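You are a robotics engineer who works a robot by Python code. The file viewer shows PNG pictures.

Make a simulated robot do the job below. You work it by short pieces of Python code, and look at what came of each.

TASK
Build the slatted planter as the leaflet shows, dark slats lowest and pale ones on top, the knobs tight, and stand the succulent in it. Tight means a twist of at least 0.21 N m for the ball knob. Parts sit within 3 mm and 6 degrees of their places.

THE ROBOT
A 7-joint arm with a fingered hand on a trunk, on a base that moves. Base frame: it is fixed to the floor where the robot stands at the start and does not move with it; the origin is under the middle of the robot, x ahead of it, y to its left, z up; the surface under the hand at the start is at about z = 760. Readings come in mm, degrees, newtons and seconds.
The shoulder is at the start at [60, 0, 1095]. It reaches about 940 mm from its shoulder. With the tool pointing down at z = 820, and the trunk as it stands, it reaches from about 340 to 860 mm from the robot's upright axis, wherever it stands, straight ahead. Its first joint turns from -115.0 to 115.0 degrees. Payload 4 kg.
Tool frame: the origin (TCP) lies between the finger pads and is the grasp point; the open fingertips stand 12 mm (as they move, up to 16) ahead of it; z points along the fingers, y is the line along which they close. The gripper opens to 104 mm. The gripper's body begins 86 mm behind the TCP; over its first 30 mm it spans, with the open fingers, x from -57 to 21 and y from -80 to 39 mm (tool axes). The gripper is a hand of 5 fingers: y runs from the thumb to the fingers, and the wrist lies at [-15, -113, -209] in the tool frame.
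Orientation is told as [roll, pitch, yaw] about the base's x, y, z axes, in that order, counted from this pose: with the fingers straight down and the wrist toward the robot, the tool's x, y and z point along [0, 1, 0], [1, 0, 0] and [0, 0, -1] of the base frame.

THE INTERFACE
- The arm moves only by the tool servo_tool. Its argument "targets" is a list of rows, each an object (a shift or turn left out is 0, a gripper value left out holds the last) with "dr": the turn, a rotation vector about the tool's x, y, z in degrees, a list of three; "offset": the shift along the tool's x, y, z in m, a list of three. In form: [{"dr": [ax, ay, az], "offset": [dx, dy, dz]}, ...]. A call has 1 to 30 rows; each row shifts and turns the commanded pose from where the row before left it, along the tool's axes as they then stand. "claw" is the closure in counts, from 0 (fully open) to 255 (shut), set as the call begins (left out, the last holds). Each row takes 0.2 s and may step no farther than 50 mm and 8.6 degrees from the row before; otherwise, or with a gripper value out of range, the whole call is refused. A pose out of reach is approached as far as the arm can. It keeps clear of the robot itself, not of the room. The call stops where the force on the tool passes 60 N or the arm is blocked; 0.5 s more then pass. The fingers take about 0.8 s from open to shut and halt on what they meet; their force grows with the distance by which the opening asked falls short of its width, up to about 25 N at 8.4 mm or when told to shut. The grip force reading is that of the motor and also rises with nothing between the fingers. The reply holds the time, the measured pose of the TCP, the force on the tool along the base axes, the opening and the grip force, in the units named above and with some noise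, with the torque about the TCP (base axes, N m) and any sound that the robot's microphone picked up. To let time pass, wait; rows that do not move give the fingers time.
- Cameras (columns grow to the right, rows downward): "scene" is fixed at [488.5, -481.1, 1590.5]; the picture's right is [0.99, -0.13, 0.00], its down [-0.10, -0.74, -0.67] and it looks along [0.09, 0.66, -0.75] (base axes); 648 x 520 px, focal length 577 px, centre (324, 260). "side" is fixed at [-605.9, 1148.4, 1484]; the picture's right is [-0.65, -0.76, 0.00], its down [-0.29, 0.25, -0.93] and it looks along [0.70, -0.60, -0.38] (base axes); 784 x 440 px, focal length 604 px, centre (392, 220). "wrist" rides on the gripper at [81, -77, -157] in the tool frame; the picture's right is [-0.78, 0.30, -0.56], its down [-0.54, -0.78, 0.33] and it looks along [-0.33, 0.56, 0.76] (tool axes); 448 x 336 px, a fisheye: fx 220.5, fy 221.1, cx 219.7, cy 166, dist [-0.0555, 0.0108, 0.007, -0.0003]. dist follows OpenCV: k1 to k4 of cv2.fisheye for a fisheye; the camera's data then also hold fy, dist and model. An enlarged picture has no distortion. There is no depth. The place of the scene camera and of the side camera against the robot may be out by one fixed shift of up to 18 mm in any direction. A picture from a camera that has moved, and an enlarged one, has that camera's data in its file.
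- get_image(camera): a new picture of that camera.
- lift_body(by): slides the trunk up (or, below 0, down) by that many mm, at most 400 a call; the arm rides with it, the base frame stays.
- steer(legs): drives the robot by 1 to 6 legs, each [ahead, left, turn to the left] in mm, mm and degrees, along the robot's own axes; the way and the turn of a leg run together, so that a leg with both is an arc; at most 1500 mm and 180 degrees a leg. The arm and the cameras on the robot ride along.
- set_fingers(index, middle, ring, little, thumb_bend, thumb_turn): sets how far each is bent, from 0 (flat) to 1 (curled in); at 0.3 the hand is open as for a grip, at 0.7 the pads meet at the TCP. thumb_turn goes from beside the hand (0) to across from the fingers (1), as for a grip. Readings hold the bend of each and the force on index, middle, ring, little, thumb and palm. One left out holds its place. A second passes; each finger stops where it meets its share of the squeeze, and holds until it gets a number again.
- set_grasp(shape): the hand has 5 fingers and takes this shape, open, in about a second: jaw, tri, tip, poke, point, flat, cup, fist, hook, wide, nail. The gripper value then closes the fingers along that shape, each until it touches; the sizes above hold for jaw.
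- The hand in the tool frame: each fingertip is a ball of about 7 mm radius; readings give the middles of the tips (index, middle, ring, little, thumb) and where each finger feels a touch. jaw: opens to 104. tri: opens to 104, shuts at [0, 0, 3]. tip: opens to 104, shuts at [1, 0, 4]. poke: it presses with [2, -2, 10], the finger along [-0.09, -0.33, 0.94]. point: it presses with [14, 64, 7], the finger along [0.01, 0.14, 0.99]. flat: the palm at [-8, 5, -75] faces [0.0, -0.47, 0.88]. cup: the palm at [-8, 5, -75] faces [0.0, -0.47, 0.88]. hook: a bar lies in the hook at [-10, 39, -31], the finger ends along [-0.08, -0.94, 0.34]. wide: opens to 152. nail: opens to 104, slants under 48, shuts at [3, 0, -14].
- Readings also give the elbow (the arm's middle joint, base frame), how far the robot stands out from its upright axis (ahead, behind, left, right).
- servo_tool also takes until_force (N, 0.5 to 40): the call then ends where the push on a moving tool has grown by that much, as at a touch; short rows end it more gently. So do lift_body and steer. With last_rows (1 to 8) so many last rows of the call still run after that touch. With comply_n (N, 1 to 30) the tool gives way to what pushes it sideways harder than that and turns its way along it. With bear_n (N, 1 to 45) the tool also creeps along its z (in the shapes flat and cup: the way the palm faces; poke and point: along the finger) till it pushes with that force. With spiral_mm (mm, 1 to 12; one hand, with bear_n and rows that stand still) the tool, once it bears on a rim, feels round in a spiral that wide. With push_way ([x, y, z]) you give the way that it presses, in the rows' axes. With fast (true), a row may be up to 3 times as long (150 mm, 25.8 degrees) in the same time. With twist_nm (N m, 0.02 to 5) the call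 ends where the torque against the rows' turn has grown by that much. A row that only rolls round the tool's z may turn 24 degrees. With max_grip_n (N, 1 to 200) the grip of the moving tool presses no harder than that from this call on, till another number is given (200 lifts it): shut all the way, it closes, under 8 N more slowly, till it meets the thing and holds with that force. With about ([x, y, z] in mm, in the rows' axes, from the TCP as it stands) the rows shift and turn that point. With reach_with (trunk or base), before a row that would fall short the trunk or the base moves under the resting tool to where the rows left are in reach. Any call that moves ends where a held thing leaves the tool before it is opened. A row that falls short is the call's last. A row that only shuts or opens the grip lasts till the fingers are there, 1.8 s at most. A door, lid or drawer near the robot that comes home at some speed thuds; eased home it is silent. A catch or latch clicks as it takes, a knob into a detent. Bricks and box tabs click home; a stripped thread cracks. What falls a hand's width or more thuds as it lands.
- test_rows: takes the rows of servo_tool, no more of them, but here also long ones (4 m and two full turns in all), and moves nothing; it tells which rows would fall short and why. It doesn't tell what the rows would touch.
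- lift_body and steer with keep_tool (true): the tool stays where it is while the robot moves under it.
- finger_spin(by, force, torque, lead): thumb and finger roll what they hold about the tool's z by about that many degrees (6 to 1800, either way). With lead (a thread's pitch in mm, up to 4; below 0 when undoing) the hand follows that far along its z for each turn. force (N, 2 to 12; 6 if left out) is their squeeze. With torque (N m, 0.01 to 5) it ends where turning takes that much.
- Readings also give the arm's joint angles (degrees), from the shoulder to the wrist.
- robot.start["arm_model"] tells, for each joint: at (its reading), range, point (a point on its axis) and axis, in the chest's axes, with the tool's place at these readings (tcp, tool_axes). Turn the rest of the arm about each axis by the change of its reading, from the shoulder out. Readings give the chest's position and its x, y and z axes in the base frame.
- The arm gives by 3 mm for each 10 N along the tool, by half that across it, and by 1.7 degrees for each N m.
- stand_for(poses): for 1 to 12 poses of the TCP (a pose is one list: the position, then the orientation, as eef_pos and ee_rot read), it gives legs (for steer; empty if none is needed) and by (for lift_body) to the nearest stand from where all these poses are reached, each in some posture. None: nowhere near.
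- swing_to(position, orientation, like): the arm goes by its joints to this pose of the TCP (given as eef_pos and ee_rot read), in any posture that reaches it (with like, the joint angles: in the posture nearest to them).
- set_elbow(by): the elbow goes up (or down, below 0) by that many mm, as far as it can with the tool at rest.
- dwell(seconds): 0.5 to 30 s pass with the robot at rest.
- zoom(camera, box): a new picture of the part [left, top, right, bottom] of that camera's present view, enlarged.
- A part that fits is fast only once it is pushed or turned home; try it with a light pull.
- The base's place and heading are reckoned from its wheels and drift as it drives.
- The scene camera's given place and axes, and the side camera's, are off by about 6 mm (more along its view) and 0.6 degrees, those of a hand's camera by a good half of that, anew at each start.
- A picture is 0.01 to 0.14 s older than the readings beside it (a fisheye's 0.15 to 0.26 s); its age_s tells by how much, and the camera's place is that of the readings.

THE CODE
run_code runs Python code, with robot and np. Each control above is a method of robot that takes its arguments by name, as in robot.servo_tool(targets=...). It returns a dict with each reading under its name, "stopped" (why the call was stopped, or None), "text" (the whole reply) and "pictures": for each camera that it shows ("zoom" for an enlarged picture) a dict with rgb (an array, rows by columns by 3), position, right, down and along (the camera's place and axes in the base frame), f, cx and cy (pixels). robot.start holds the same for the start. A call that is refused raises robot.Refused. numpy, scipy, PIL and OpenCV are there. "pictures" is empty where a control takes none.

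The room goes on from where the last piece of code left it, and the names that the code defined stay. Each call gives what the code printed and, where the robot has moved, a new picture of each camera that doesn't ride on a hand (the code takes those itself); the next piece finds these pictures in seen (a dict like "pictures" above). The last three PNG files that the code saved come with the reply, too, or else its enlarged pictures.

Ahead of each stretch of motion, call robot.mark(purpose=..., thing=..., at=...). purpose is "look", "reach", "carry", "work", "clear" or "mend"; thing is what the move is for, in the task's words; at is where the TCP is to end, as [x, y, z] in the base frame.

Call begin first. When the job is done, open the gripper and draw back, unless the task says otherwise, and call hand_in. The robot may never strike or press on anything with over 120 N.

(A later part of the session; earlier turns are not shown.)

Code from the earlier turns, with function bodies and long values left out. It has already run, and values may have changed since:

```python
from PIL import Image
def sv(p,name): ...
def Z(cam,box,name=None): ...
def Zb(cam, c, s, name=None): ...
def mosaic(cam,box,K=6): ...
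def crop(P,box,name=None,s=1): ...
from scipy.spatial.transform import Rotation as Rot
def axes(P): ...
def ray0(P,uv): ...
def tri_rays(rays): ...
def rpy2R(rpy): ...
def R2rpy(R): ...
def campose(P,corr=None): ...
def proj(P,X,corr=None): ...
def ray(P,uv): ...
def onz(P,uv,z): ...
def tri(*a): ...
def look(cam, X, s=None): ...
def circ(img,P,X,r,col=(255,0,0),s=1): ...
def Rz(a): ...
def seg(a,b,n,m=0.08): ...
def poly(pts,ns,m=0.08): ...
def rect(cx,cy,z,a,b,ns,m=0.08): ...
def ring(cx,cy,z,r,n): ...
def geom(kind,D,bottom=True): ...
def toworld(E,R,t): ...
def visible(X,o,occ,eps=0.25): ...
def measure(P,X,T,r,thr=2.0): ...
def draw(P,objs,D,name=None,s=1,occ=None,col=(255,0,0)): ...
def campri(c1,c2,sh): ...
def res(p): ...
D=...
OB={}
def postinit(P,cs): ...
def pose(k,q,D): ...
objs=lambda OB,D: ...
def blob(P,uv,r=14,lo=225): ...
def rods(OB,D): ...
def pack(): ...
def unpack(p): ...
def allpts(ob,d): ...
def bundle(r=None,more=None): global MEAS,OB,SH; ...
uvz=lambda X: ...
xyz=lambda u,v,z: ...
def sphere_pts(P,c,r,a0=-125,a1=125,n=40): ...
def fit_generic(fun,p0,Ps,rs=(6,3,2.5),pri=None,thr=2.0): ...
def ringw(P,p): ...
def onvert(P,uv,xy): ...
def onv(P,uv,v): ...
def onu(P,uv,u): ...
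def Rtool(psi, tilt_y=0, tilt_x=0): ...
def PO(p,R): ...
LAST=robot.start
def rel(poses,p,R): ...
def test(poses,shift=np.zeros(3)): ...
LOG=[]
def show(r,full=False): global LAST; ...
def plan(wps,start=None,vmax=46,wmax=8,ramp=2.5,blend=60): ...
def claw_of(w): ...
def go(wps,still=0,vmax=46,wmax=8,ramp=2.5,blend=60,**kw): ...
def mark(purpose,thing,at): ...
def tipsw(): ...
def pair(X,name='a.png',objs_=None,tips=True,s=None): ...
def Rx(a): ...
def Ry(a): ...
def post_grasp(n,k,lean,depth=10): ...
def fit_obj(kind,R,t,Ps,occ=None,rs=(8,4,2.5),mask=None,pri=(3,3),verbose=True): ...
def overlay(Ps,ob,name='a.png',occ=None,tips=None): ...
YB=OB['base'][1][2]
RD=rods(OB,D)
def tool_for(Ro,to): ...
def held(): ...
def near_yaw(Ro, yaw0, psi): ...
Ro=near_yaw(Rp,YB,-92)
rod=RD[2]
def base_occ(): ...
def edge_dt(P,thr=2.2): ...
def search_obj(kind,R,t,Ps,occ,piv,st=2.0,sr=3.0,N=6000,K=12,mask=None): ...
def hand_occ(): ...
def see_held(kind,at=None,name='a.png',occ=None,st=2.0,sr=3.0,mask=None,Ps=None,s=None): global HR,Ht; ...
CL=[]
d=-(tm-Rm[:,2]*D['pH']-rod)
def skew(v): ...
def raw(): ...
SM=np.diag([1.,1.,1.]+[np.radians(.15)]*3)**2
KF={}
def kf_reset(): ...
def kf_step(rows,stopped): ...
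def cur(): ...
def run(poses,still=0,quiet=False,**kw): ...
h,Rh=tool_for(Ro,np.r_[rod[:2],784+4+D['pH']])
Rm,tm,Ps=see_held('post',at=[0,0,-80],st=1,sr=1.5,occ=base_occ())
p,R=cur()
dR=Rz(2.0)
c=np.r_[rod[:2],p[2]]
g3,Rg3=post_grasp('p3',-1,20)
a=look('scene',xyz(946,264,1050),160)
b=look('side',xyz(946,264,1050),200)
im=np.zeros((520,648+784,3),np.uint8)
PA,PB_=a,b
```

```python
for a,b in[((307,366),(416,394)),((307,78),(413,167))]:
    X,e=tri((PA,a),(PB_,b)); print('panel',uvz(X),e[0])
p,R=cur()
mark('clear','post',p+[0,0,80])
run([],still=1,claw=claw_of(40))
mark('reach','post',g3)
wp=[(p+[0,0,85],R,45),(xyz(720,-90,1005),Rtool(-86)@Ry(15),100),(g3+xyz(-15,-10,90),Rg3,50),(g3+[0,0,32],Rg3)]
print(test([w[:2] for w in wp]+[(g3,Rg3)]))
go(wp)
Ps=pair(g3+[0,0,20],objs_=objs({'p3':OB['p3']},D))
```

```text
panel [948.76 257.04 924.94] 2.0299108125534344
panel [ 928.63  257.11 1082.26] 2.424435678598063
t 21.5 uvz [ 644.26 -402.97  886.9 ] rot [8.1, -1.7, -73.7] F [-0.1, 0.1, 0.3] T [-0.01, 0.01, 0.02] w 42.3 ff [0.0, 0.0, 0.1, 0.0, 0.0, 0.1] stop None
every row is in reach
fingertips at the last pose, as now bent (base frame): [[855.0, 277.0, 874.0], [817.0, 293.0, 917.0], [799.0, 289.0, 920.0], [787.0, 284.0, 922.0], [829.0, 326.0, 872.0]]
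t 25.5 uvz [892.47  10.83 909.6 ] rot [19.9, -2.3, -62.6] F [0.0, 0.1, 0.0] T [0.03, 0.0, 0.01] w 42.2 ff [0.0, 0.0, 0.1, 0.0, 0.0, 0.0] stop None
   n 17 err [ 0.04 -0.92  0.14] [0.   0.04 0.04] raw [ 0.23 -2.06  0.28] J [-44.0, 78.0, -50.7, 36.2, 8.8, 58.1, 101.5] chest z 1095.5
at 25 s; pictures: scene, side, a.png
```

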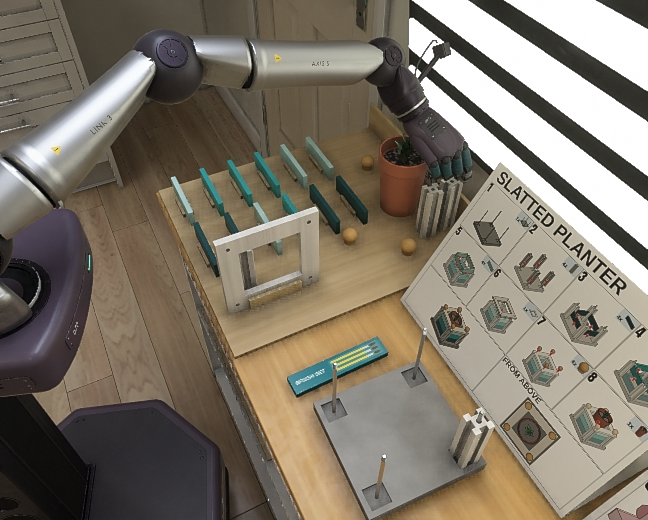

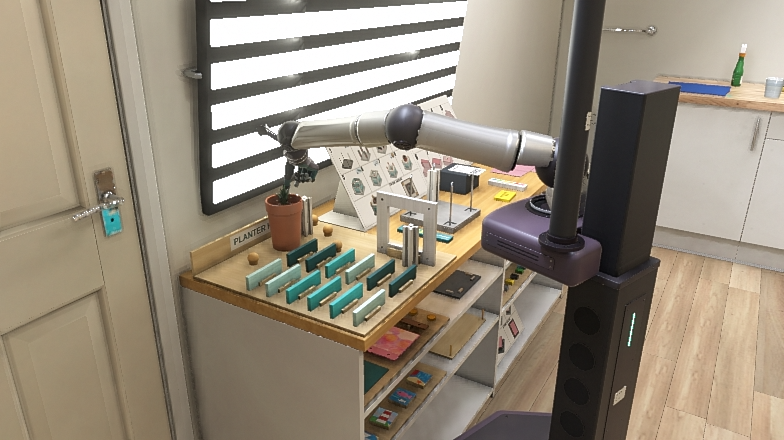

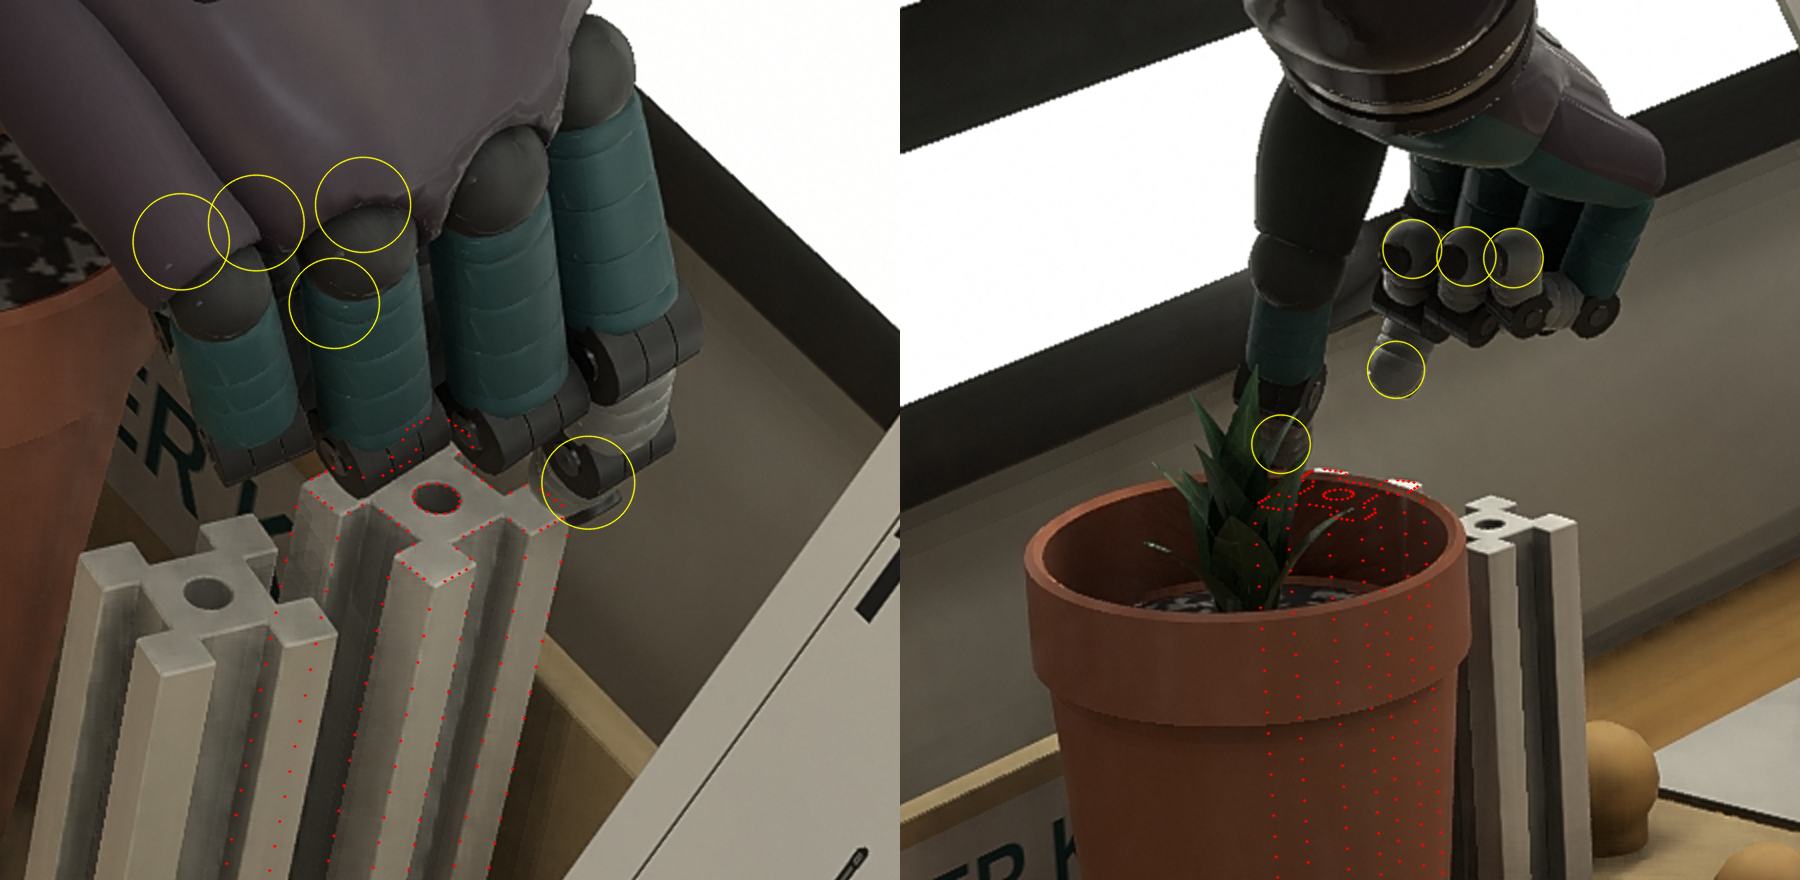

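```python
p,R=cur(); cam=p+R@np.array([81,-77,-157.]); print(uvz(cam))
Pc=pair(cam,tips=False,name='b.png')
for P in Pc: print(proj(P,cam)*2)
# plane of the panel from several stripe edges
a=look('scene',xyz(930,60,1060),260); b=look('side',xyz(930,100,1100),300)
im=np.zeros((520,648+784,3),np.uint8); im[:,:648]=a['rgb']; im[:440,648:]=b['rgb']; Image.fromarray(im).save('a.png')
```

```text
[ 902.57   98.4  1081.42]
[[649.92 513.47]]
[[784.78 431.01]]
at 25 s; pictures: b.png, a.png
```

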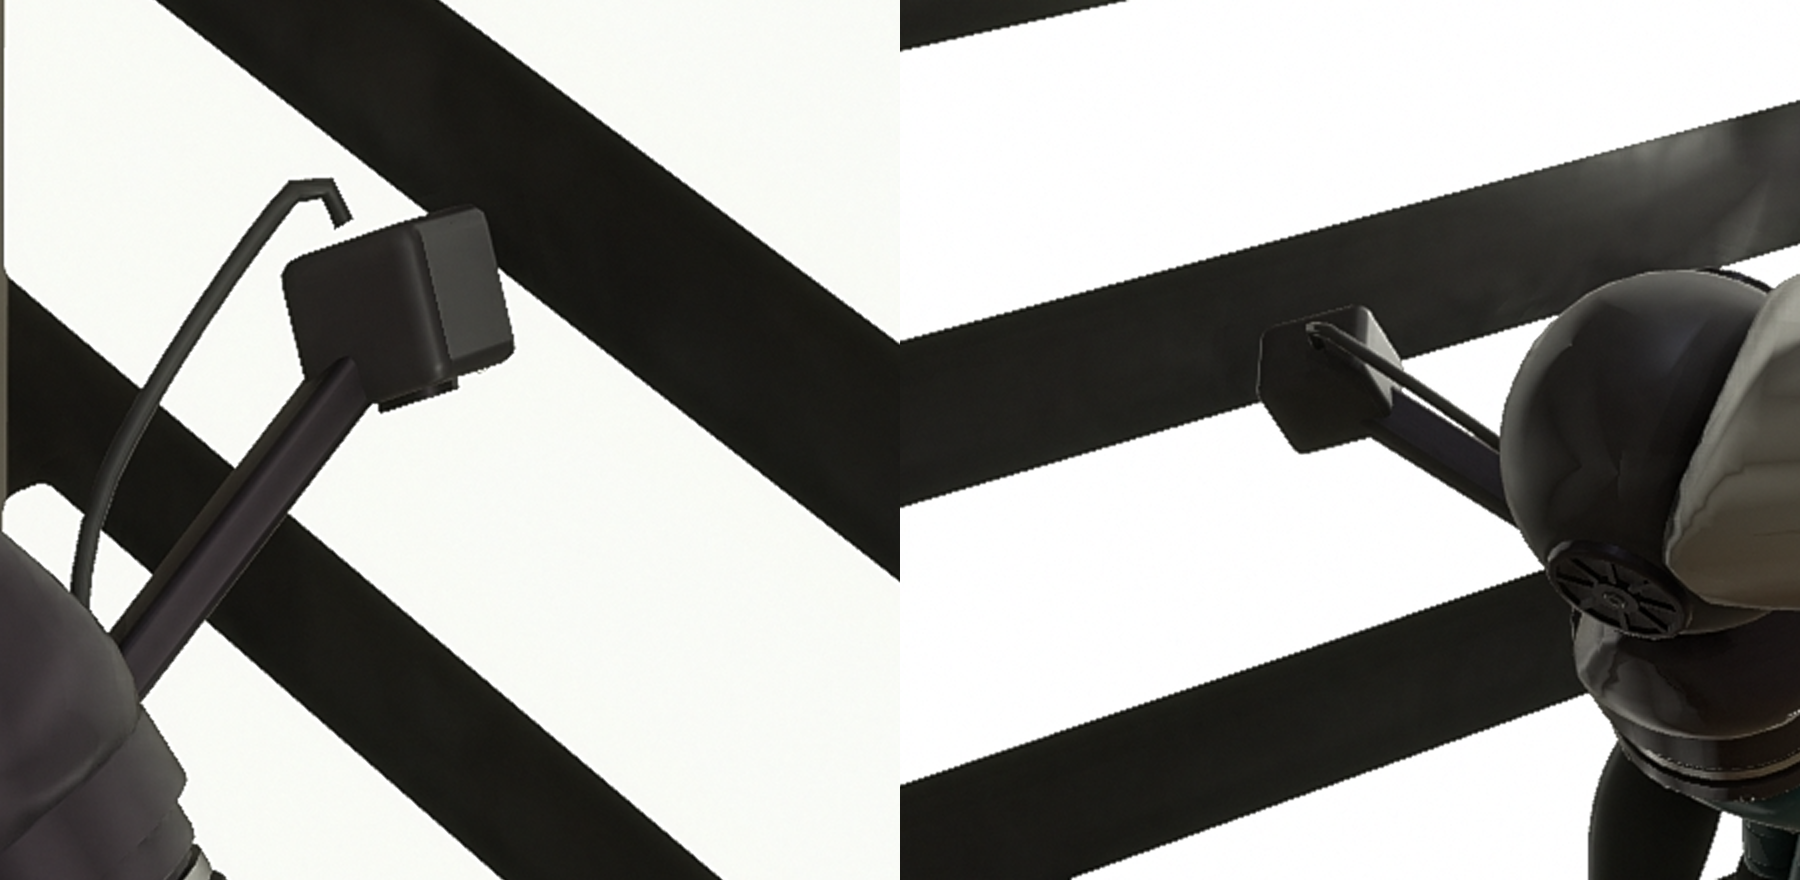

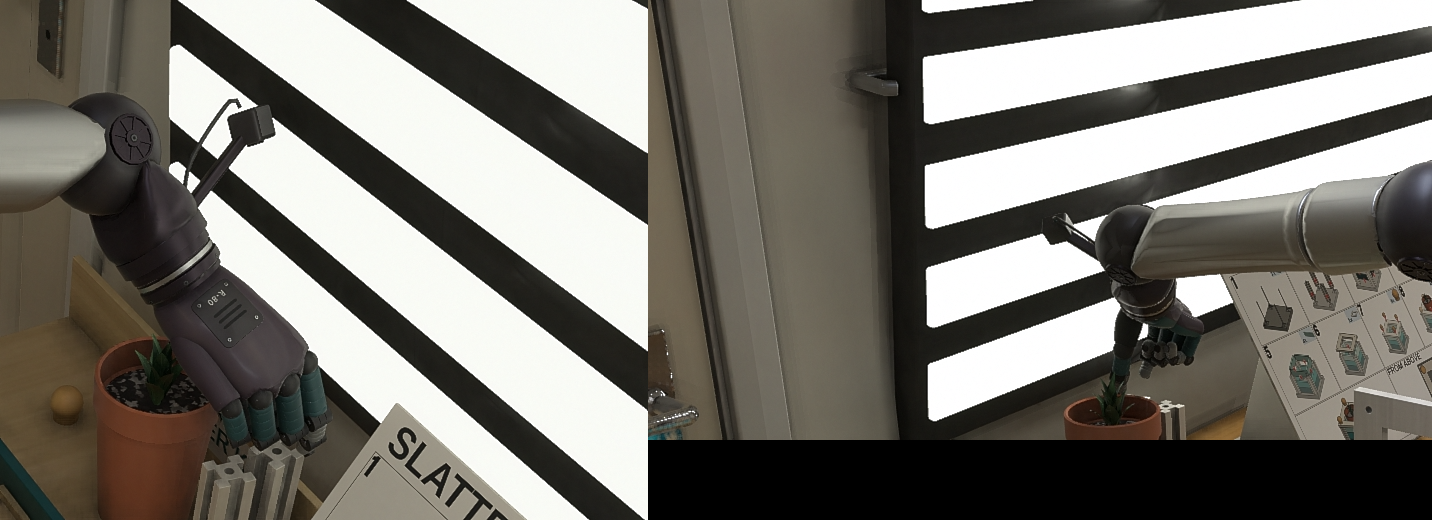

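```python
g=g3+[1.5,-1.2,0]
go([(g,Rg3)],vmax=16,claw=claw_of(36))
if np.linalg.norm(LAST['wrist_force'])<3 and max(LAST['finger forces'])<1:
    run([],still=1,claw=255,max_grip_n=11)
    print(LAST['fingertips'],LAST['touch'] if 'touch' in LAST else None)
    Rp,tp=pose('post',OB['p3'][1],D); p,R=cur(); HR,Ht=R.T@Rp,R.T@(tp-p)
    Ps=pair(tp-[0,0,40],objs_=[('post',Rp,tp)],tips=[0,4])
```

```text
t 26.8 uvz [892.94  10.36 875.5 ] rot [19.9, -2.3, -62.6] F [-0.2, 0.7, 0.7] T [0.01, 0.02, 0.01] w 34.1 ff [0.1, 0.1, 0.1, 0.0, 0.1, 0.0] stop None
   n 5 err [-0.3  -0.36 -0.69] [-0.02  0.04  0.04] raw [-0.67 -1.16 -1.82] J [-43.4, 81.3, -50.3, 35.0, 8.8, 56.5, 103.4] chest z 1095.5
t 28.4 uvz [892.87  10.48 875.4 ] rot [19.9, -2.3, -62.6] F [-0.9, 0.3, 0.0] T [-0.01, 0.0, 0.0] w 17.1 ff [11.5, 0.0, 0.0, 0.1, 14.9, 0.0] stop None
[[-0.4, 14.1, 3.5], [-9.4, -2.7, -52.9], [-24.8, -6.7, -60.8], [-35.6, -6.4, -67.2], [0.1, -14.5, 2.6]] [[0.2, 11.3, 3.1], None, None, None, [-0.4, -13.3, 1.5]]
at 28 s; pictures: scene, side, a.png
```

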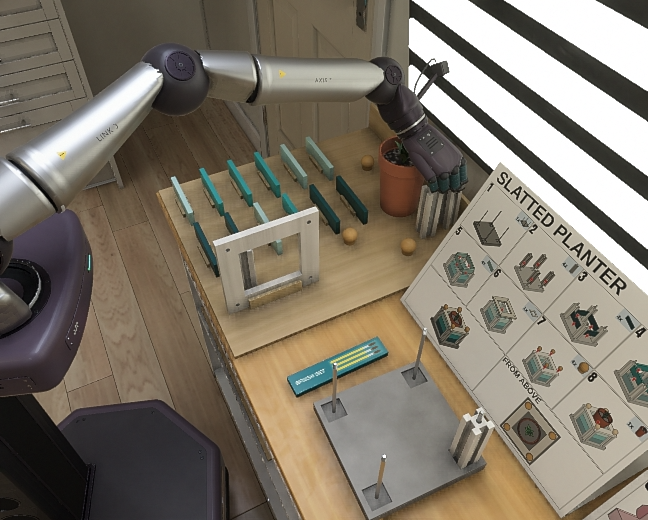

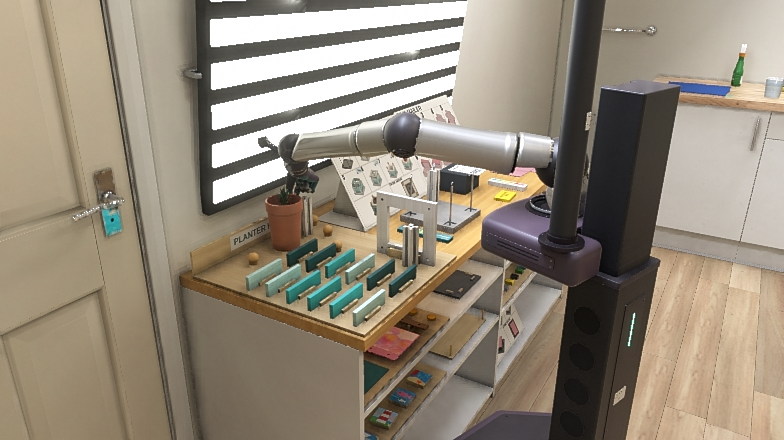

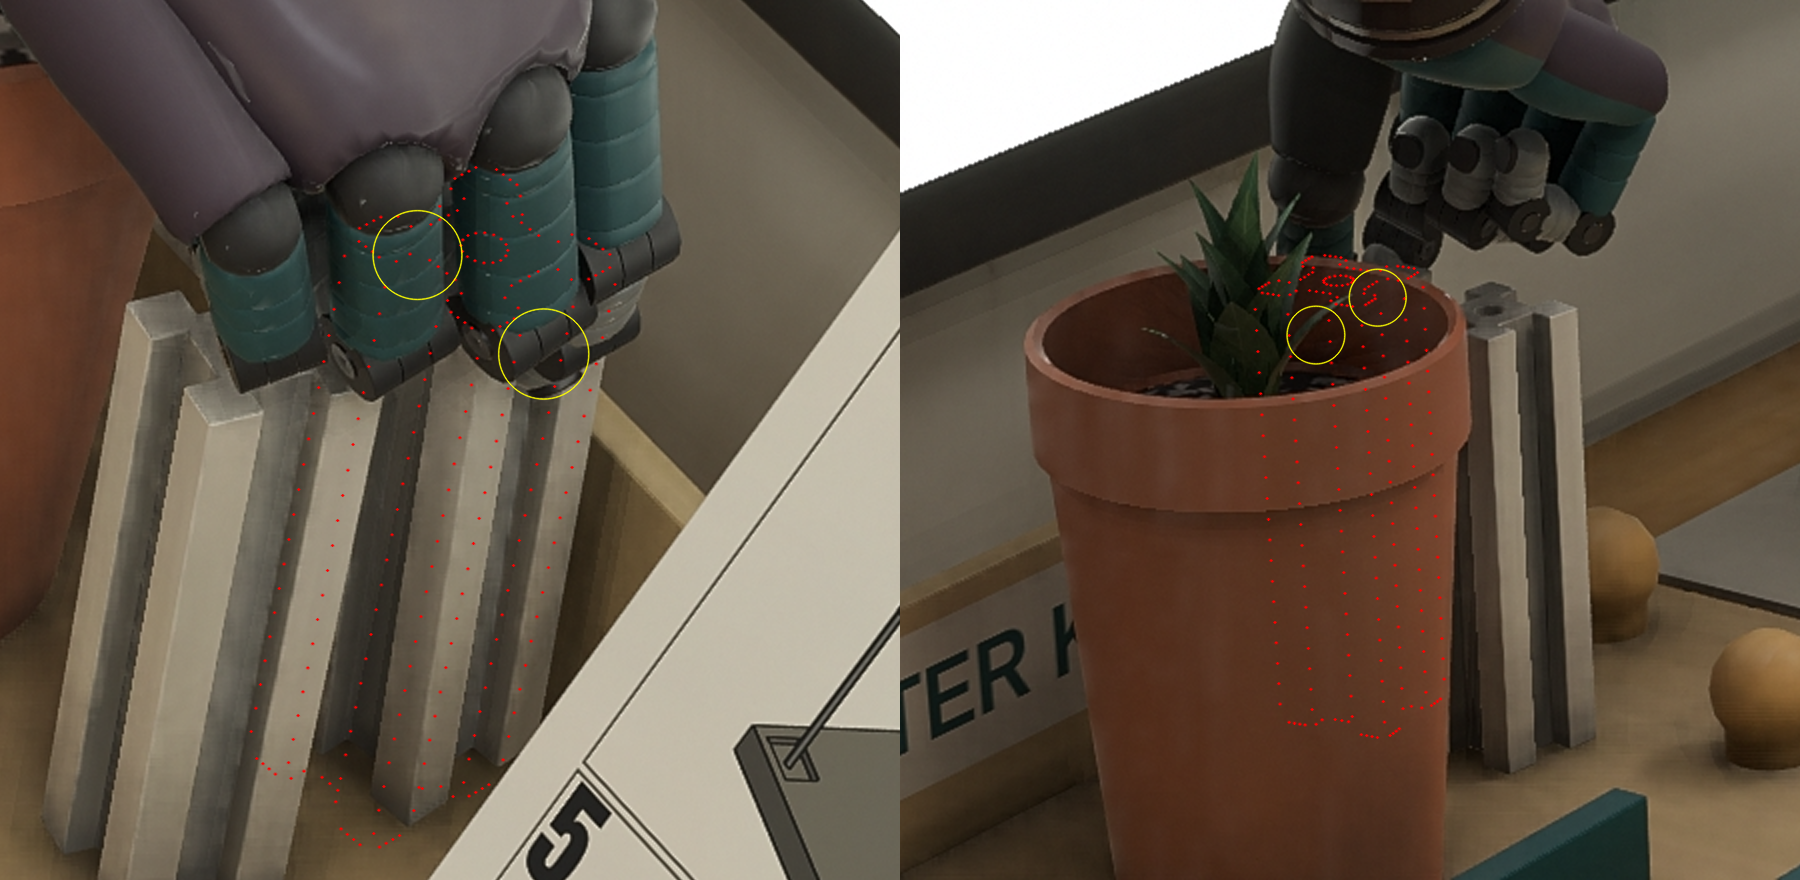

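```python
def pre_swing(deg):
    global HR,Ht
    dR=Ry(deg); piv=np.array([0,0,3.]); HR=dR@HR; Ht=piv+dR@(Ht-piv)
pre_swing(9); print(HR[:,2])
rod=RD[3]; Ro=near_yaw(None,YB,-92)
h,Rh=tool_for(Ro,rod+[0,0,D['pH']+9])
p,R=cur()
mark('carry','post',tool_for(Ro,np.r_[rod[:2],892])[0])
wp=[(p+[0,0,20],R,0),(p+xyz(-3,-6,125),Rz(21)@R,35),(xyz(700,-60,1075),Rz(15)@R,120),(h+[0,0,35],Rh,40),(h,Rh)]
print(test([w[:2] for w in wp]))
for q,Q in plan(wp)[:9]:
    c=uvz(q+Q@[85,-84,-166.]); k=uvz(q+Q@[12,48,-45.]); print(uvz(q),'cam gap',round(928.6-(c[2]-1082)*.128-c[0]-14),'knuckle gap',round(928.6-(k[2]-1082)*.128-k[0]))
```

```text
[ 0.19  0.04 -0.98]
every row is in reach
fingertips at the last pose, as now bent (base frame): [[611.0, -225.0, 1025.0], [588.0, -212.0, 1079.0], [569.0, -213.0, 1083.0], [557.0, -216.0, 1087.0], [603.0, -198.0, 1026.0]]
[893.54  10.99 885.82] cam gap 13 knuckle gap 51
[893.12  10.17 911.07] cam gap 15 knuckle gap 46
[892.05   8.01 948.83] cam gap 24 knuckle gap 36
[887.94   4.89 986.37] cam gap 36 knuckle gap 30
[ 859.71   -5.52 1013.5 ] cam gap 64 knuckle gap 53
[ 819.01  -19.41 1029.17] cam gap 100 knuckle gap 93
[ 778.44  -33.92 1044.59] cam gap 137 knuckle gap 132
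[ 739.63  -54.48 1057.25] cam gap 172 knuckle gap 171
[ 704.21  -81.97 1066.09] cam gap 203 knuckle gap 206
at 28 s; pictures: scene, side
```

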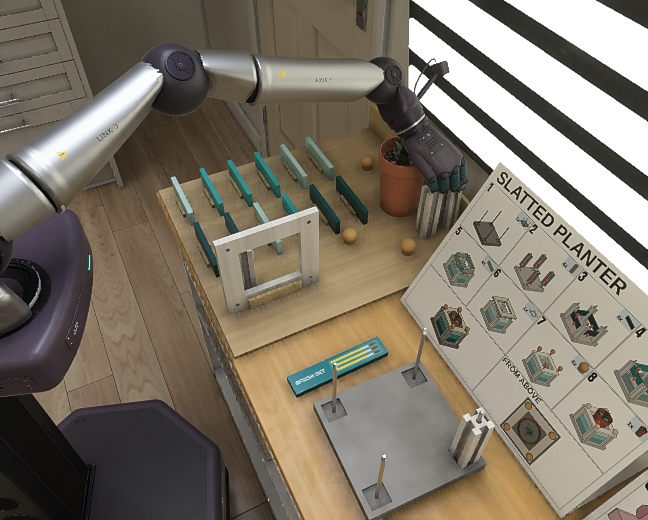

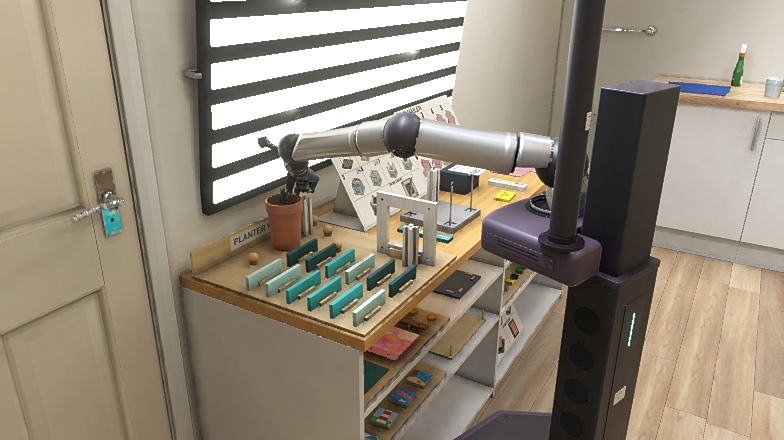

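```python
wp=[(p+[0,0,20],R,0),(p+xyz(-3,-6,152),Rz(23)@R,30),(xyz(700,-60,1075),Rz(15)@R,120),(h+[0,0,35],Rh,40),(h,Rh)]
go(wp,still=1)
def post_report(Rm,tm): print('bottom - rod',tm-Rm[:,2]*D['pH']-rod,'rot',Rot.from_matrix(Rm@Ro.T).as_rotvec(degrees=True),'up in tool',HR[:,2],'tips',(tipsw()[[0,4]]-tm)@Rm)
Rm,tm,Ps=see_held('post'); post_report(Rm,tm)
```

```text
t 32.7 uvz [ 504.04 -394.3  1027.6 ] rot [11.0, -2.5, -74.3] F [0.2, -0.2, -1.0] T [-0.01, 0.03, -0.03] w 17.7 ff [11.1, 0.0, 0.1, 0.0, 14.8, 0.1] stop None
   n 19 err [-1.22  1.24 -1.92] [-0.03 -0.05 -0.02] raw [-1.91  2.15 -3.23] J [-23.8, 31.3, -56.8, 103.8, 2.8, 24.0, 54.6] chest z 1094.4
fit post n [46, 169] inl 208 med 0.24 dt [ 0.08 -0.26  0.08] dR [0.11 0.06 0.07] sd [0.19 0.23 0.1  0.13 0.11 0.17]
cost 0.18 moved in hand: t [ 1.75  0.51 -0.61] r [ 1.14 -1.73 -0.49]
bottom - rod [-3.34  2.15  8.1 ] rot [0.48 1.92 0.6 ] up in tool [ 0.22  0.06 -0.97] tips [[ -1.8  -15.65  -9.99]
 [ -1.37  12.63 -11.11]]
at 33 s; pictures: scene, side, a.png
```

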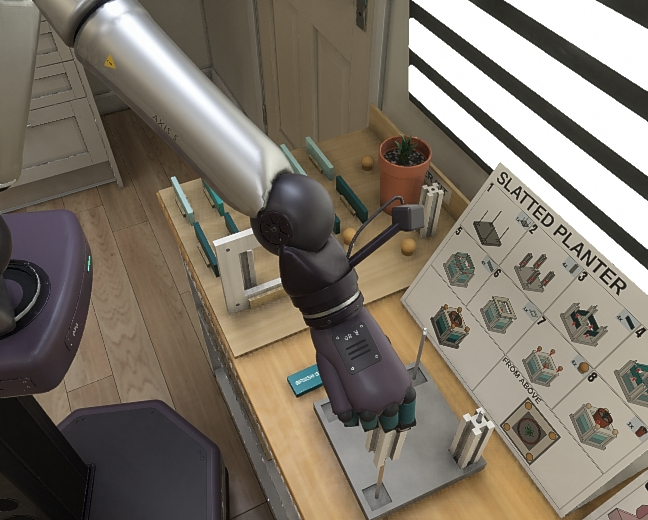

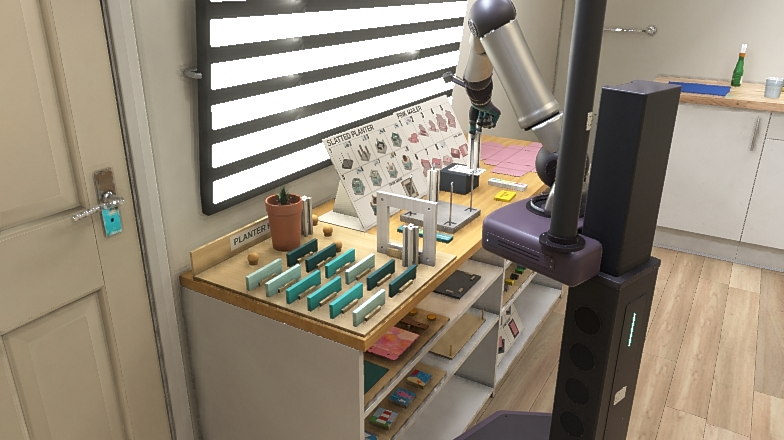

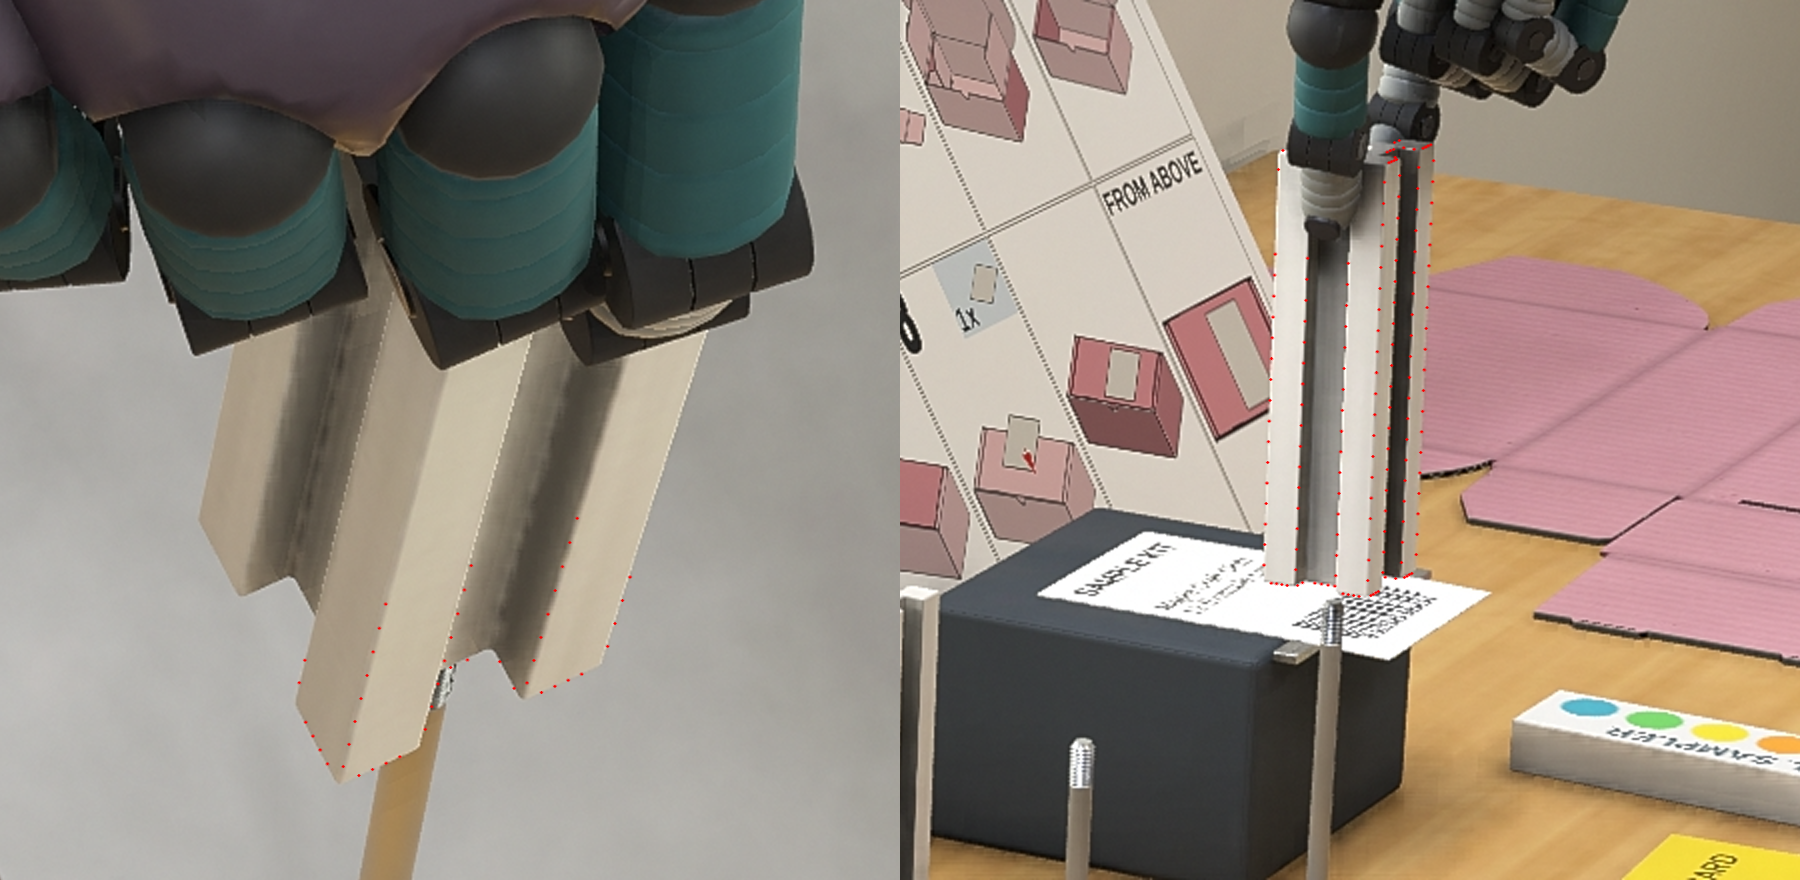

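```python
FREEZE=[False]
_kf_step=kf_step
def kf_step(rows,stopped):
    if FREEZE[0] and not stopped:
        p,R=cur()
        for w in rows: p=p+R@np.array(w['offset'])*1000; R=R@Rot.from_rotvec(w['dr'],degrees=True).as_matrix()
        KF.update(p=p,R=R,C=KF['C']+np.diag([.1]*3+[np.radians(.01)]*3)**2)
    else: _kf_step(rows,stopped)
FREEZE[0]=True
go([tool_for(Ro,rod+[0,0,D['pH']+3])],still=1,vmax=8,wmax=2)
Rm,tm,Ps=see_held('post',st=1,sr=1.5); post_report(Rm,tm)
```

```text
t 33.9 uvz [ 504.3  -397.24 1022.8 ] rot [12.9, -3.3, -74.9] F [-0.5, -0.7, -1.8] T [0.03, 0.0, 0.02] w 17.7 ff [11.2, 0.0, 0.0, 0.1, 14.9, 0.0] stop None
   n 4 err [0. 0. 0.] [ 0. -0. -0.] raw [ 0.72 -0.52 -1.03] J [-24.0, 31.7, -57.1, 105.2, 3.4, 21.0, 55.7] chest z 1094.4
fit post n [51, 166] inl 208 med 0.17 dt [-0.14  0.29  0.26] dR [-0.18 -0.06  0.2 ] sd [0.17 0.22 0.09 0.13 0.1  0.15]
cost 0.16 moved in hand: t [ 0.54  1.44 -1.09] r [ 0.06  0.03 -0.22]
bottom - rod [ 0.67 -1.21  4.26] rot [ 0.02 -0.02  0.23] up in tool [ 0.22  0.06 -0.97] tips [[ -2.11 -14.27 -11.25]
 [ -1.57  14.01 -12.37]]
at 34 s; pictures: scene, side, a.png
```

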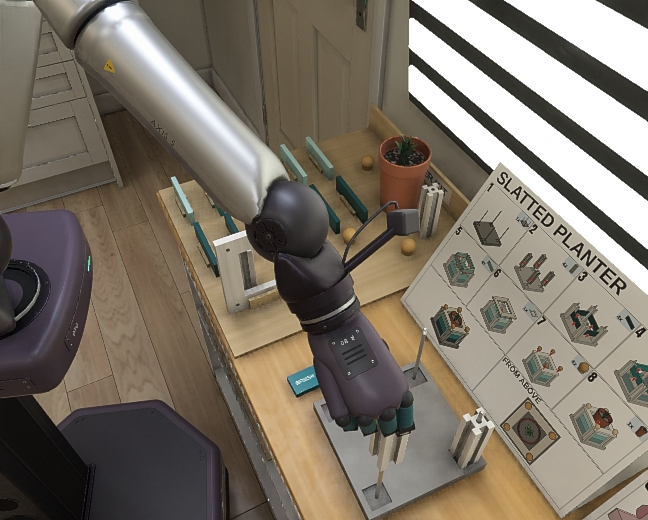

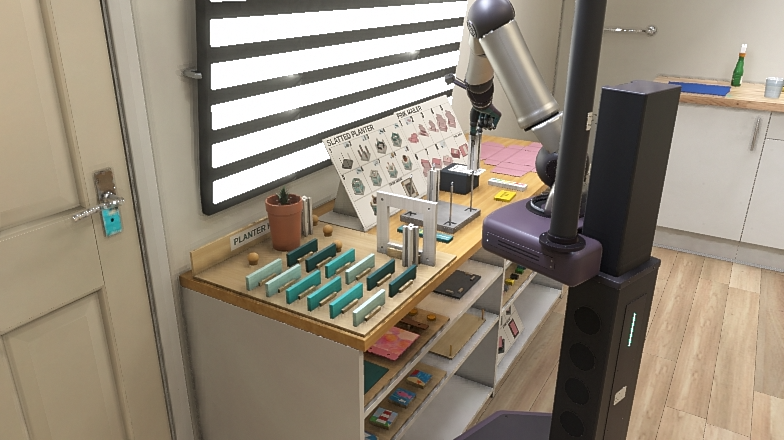

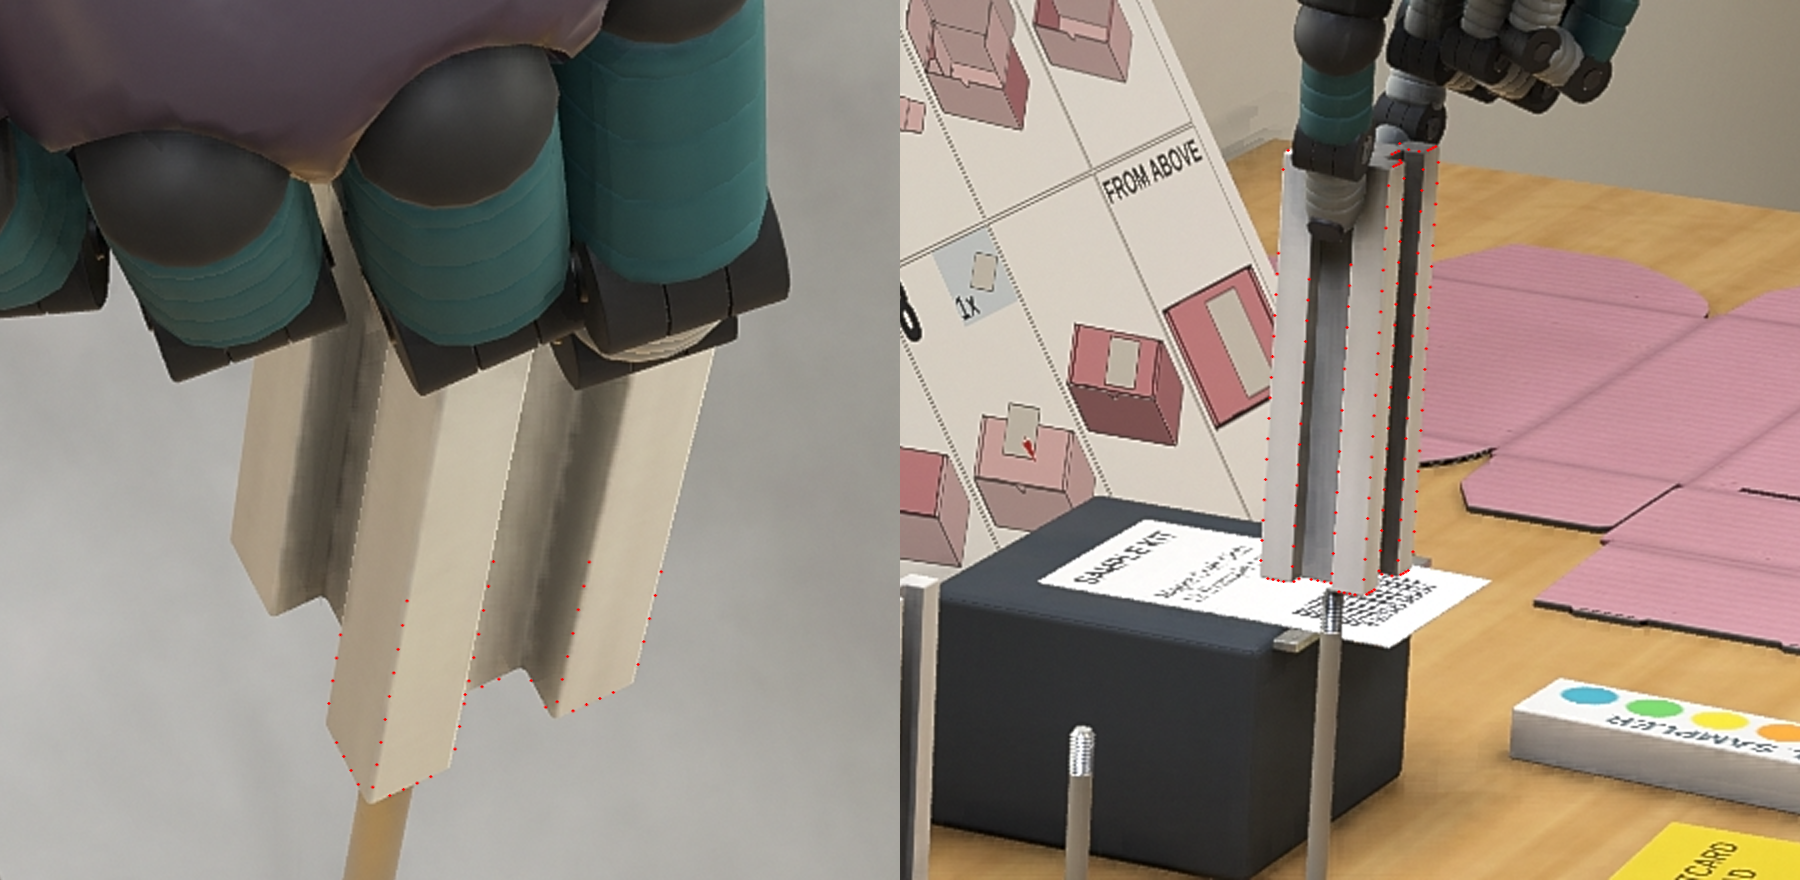

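```python
def post_insert():
    global Rm,tm,Ps
    p,R=cur(); b=tm-Rm[:,2]*D['pH']-rod; d=-b; d[2]=0; z0=max(b[2]-2.3,.3)
    r=run([(p+d+[0,0,-z],R) for z in(z0,z0+1.2,z0+3,z0+6,z0+10,z0+15)],until_force=3)
    Rm,tm,Ps=see_held('post',st=1,sr=1.5); post_report(Rm,tm)
    if r['stopped'] or (tm-Rm[:,2]*D['pH']-rod)[2]>-8 or np.linalg.norm((tm-Rm[:,2]*D['pH']-rod)[:2])>1.6: return False
    go([tool_for(Ro,np.r_[rod[:2],784+3+D['pH']])],vmax=24)
    p,R=cur(); r=run([(p+[0,0,-z],R) for z in(3,6,8,10,12,14)],until_force=4)
    Rm,tm,Ps=see_held('post',at=[0,0,-80],st=1,sr=1.5,occ=base_occ())
    print('bottom',tm-Rm[:,2]*D['pH']-np.r_[rod[:2],0],'rot',Rot.from_matrix(Rm@Ro.T).as_rotvec(degrees=True))
    return True
print(post_insert())
```

```text
t 36.3 uvz [ 504.6  -395.12 1005.8 ] rot [13.0, -3.3, -74.9] F [0.7, -0.8, -0.9] T [0.02, 0.03, 0.02] w 17.5 ff [11.0, 0.0, 0.0, 0.1, 14.9, 0.1] stop None
   n 6 err [0. 0. 0.] [0. 0. 0.] raw [ 0.99  0.36 -1.07] J [-22.9, 33.4, -55.6, 106.3, 4.4, 18.4, 56.0] chest z 1094.4
fit post n [52, 167] inl 214 med 0.2 dt [ 0.09 -0.34 -0.03] dR [ 0.18  0.1  -0.08] sd [0.2  0.24 0.09 0.14 0.12 0.17]
cost 0.14 moved in hand: t [0.19 0.45 0.84] r [-0.24  0.23  0.71]
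bottom - rod [  1.05  -0.4  -13.45] rot [ 0.01 -0.3  -0.5 ] up in tool [ 0.22  0.06 -0.97] tips [[ -2.34 -13.78 -10.51]
 [ -2.17  14.51 -11.6 ]]
t 38.3 uvz [ 505.3  -394.94  892.7 ] rot [12.6, -3.2, -74.4] F [-0.1, 0.2, -1.1] T [-0.01, 0.0, -0.02] w 17.5 ff [11.0, 0.0, 0.0, 0.0, 15.0, 0.0] stop None
   n 8 err [0. 0. 0.] [ 0. -0. -0.] raw [2.08 0.37 0.88] J [-14.8, 46.4, -44.6, 109.0, 9.9, 3.2, 57.8] chest z 1094.4
t 40.0 uvz [ 505.55 -395.45  883.5 ] rot [12.5, -3.2, -74.4] F [-0.3, -0.3, -0.3] T [-0.02, 0.03, -0.01] w 17.4 ff [11.9, 0.0, 0.0, 0.0, 16.6, 0.0] stop stopped in row 6: the force on the tool changed by as much as was asked; the commanded pose now lies on the row's line, as far along as the tool got
   n 6 err [ 1.25 -0.03  5.66] [ 0.05 -0.01  0.05] raw [ 2.48 -0.03  5.68] J [-14.3, 47.5, -43.8, 109.0, 10.3, 2.2, 57.9] chest z 1094.3
fit post n [19, 142] inl 166 med 0.17 dt [-0.1   0.05  0.15] dR [-0.08 -0.05  0.04] sd [0.39 0.45 0.26 0.27 0.23 0.23]
cost 0.14 moved in hand: t [-0.75 -0.7  -0.88] r [0.03 0.11 0.11]
bottom [  0.38   0.68 779.31] rot [ 0.13 -0.11 -0.05]
True
at 40 s; pictures: scene, side, a.png
```

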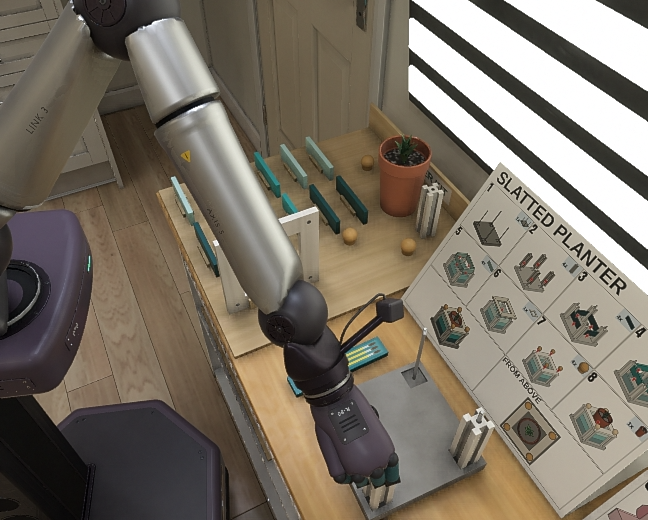

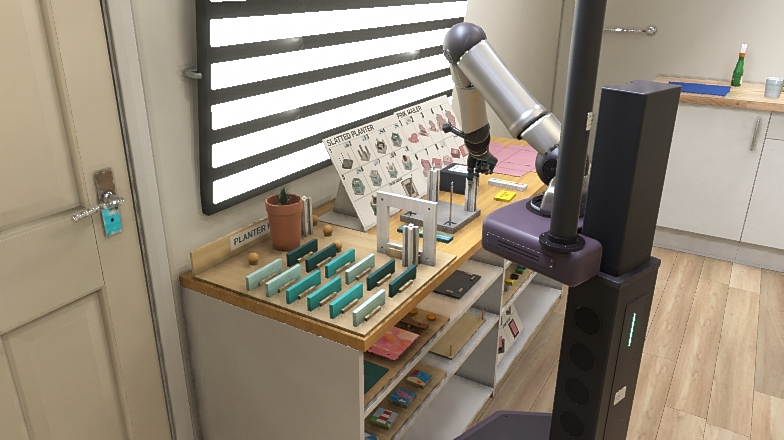

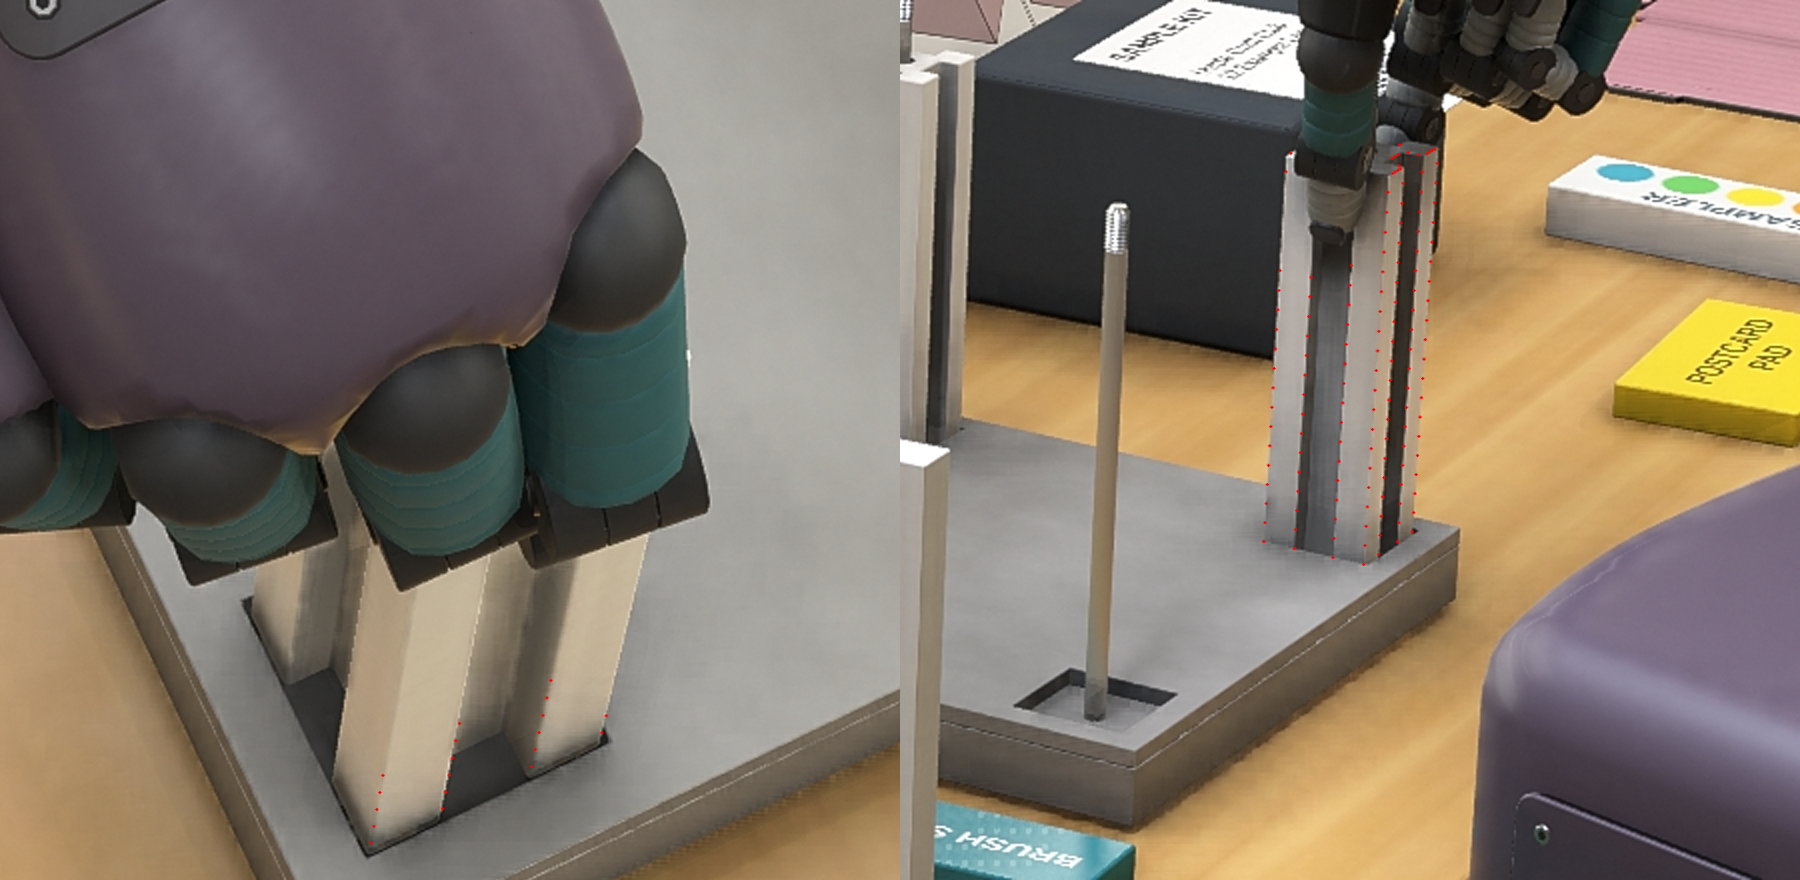

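```python
FREEZE[0]=False
def refit_post(n):
    Rp,tp=pose('post',OB[n][1],D); Ps=[look(c,tp-[0,0,45]) for c in('scene','side')]
    Rp,tp=fit_obj('post',Rp,tp,Ps,rs=(4,2.5)); return Rp,tp
refit_post('p2')
p,R=cur(); mark('clear','post',p+[0,0,80])
run([],still=1,claw=claw_of(40))
g,Rg=post_grasp('p2',0,11); mark('reach','post',g)
wp=[(p+[0,0,85],R,45),(xyz(720,-90,1005),Rtool(-35)@Ry(11),100),(g+xyz(-15,-8,90),Rg,50),(g+[0,0,28],Rg)]
go(wp)
Ps=pair(g+[0,0,20],objs_=objs({'p2':OB['p2']},D))
```

```text
fit post n [245, 193] inl 431 med 0.22 dt [ 0.02 -0.04 -0.  ] dR [0.03 0.03 0.13] sd [0.04 0.05 0.04 0.05 0.03 0.12]
t 41.6 uvz [ 505.58 -395.04  883.  ] rot [12.6, -3.2, -74.4] F [0.1, 0.2, -0.2] T [-0.03, -0.02, 0.02] w 42.2 ff [0.0, 0.0, 0.0, 0.0, 0.0, 0.0] stop None
t 45.6 uvz [850.98  11.26 905.8 ] rot [11.1, -2.7, 10.4] F [0.0, -0.5, 0.1] T [0.04, 0.03, 0.05] w 42.2 ff [0.1, 0.0, 0.0, 0.0, 0.1, 0.0] stop None
   n 17 err [-0.16  1.24  0.3 ] [ 0.06 -0.11  0.02] raw [-0.12  2.05  0.24] J [-14.7, 55.7, 5.2, 67.0, 3.6, 16.7, 5.9] chest z 1095.1
at 46 s; pictures: scene, side, a.png
```

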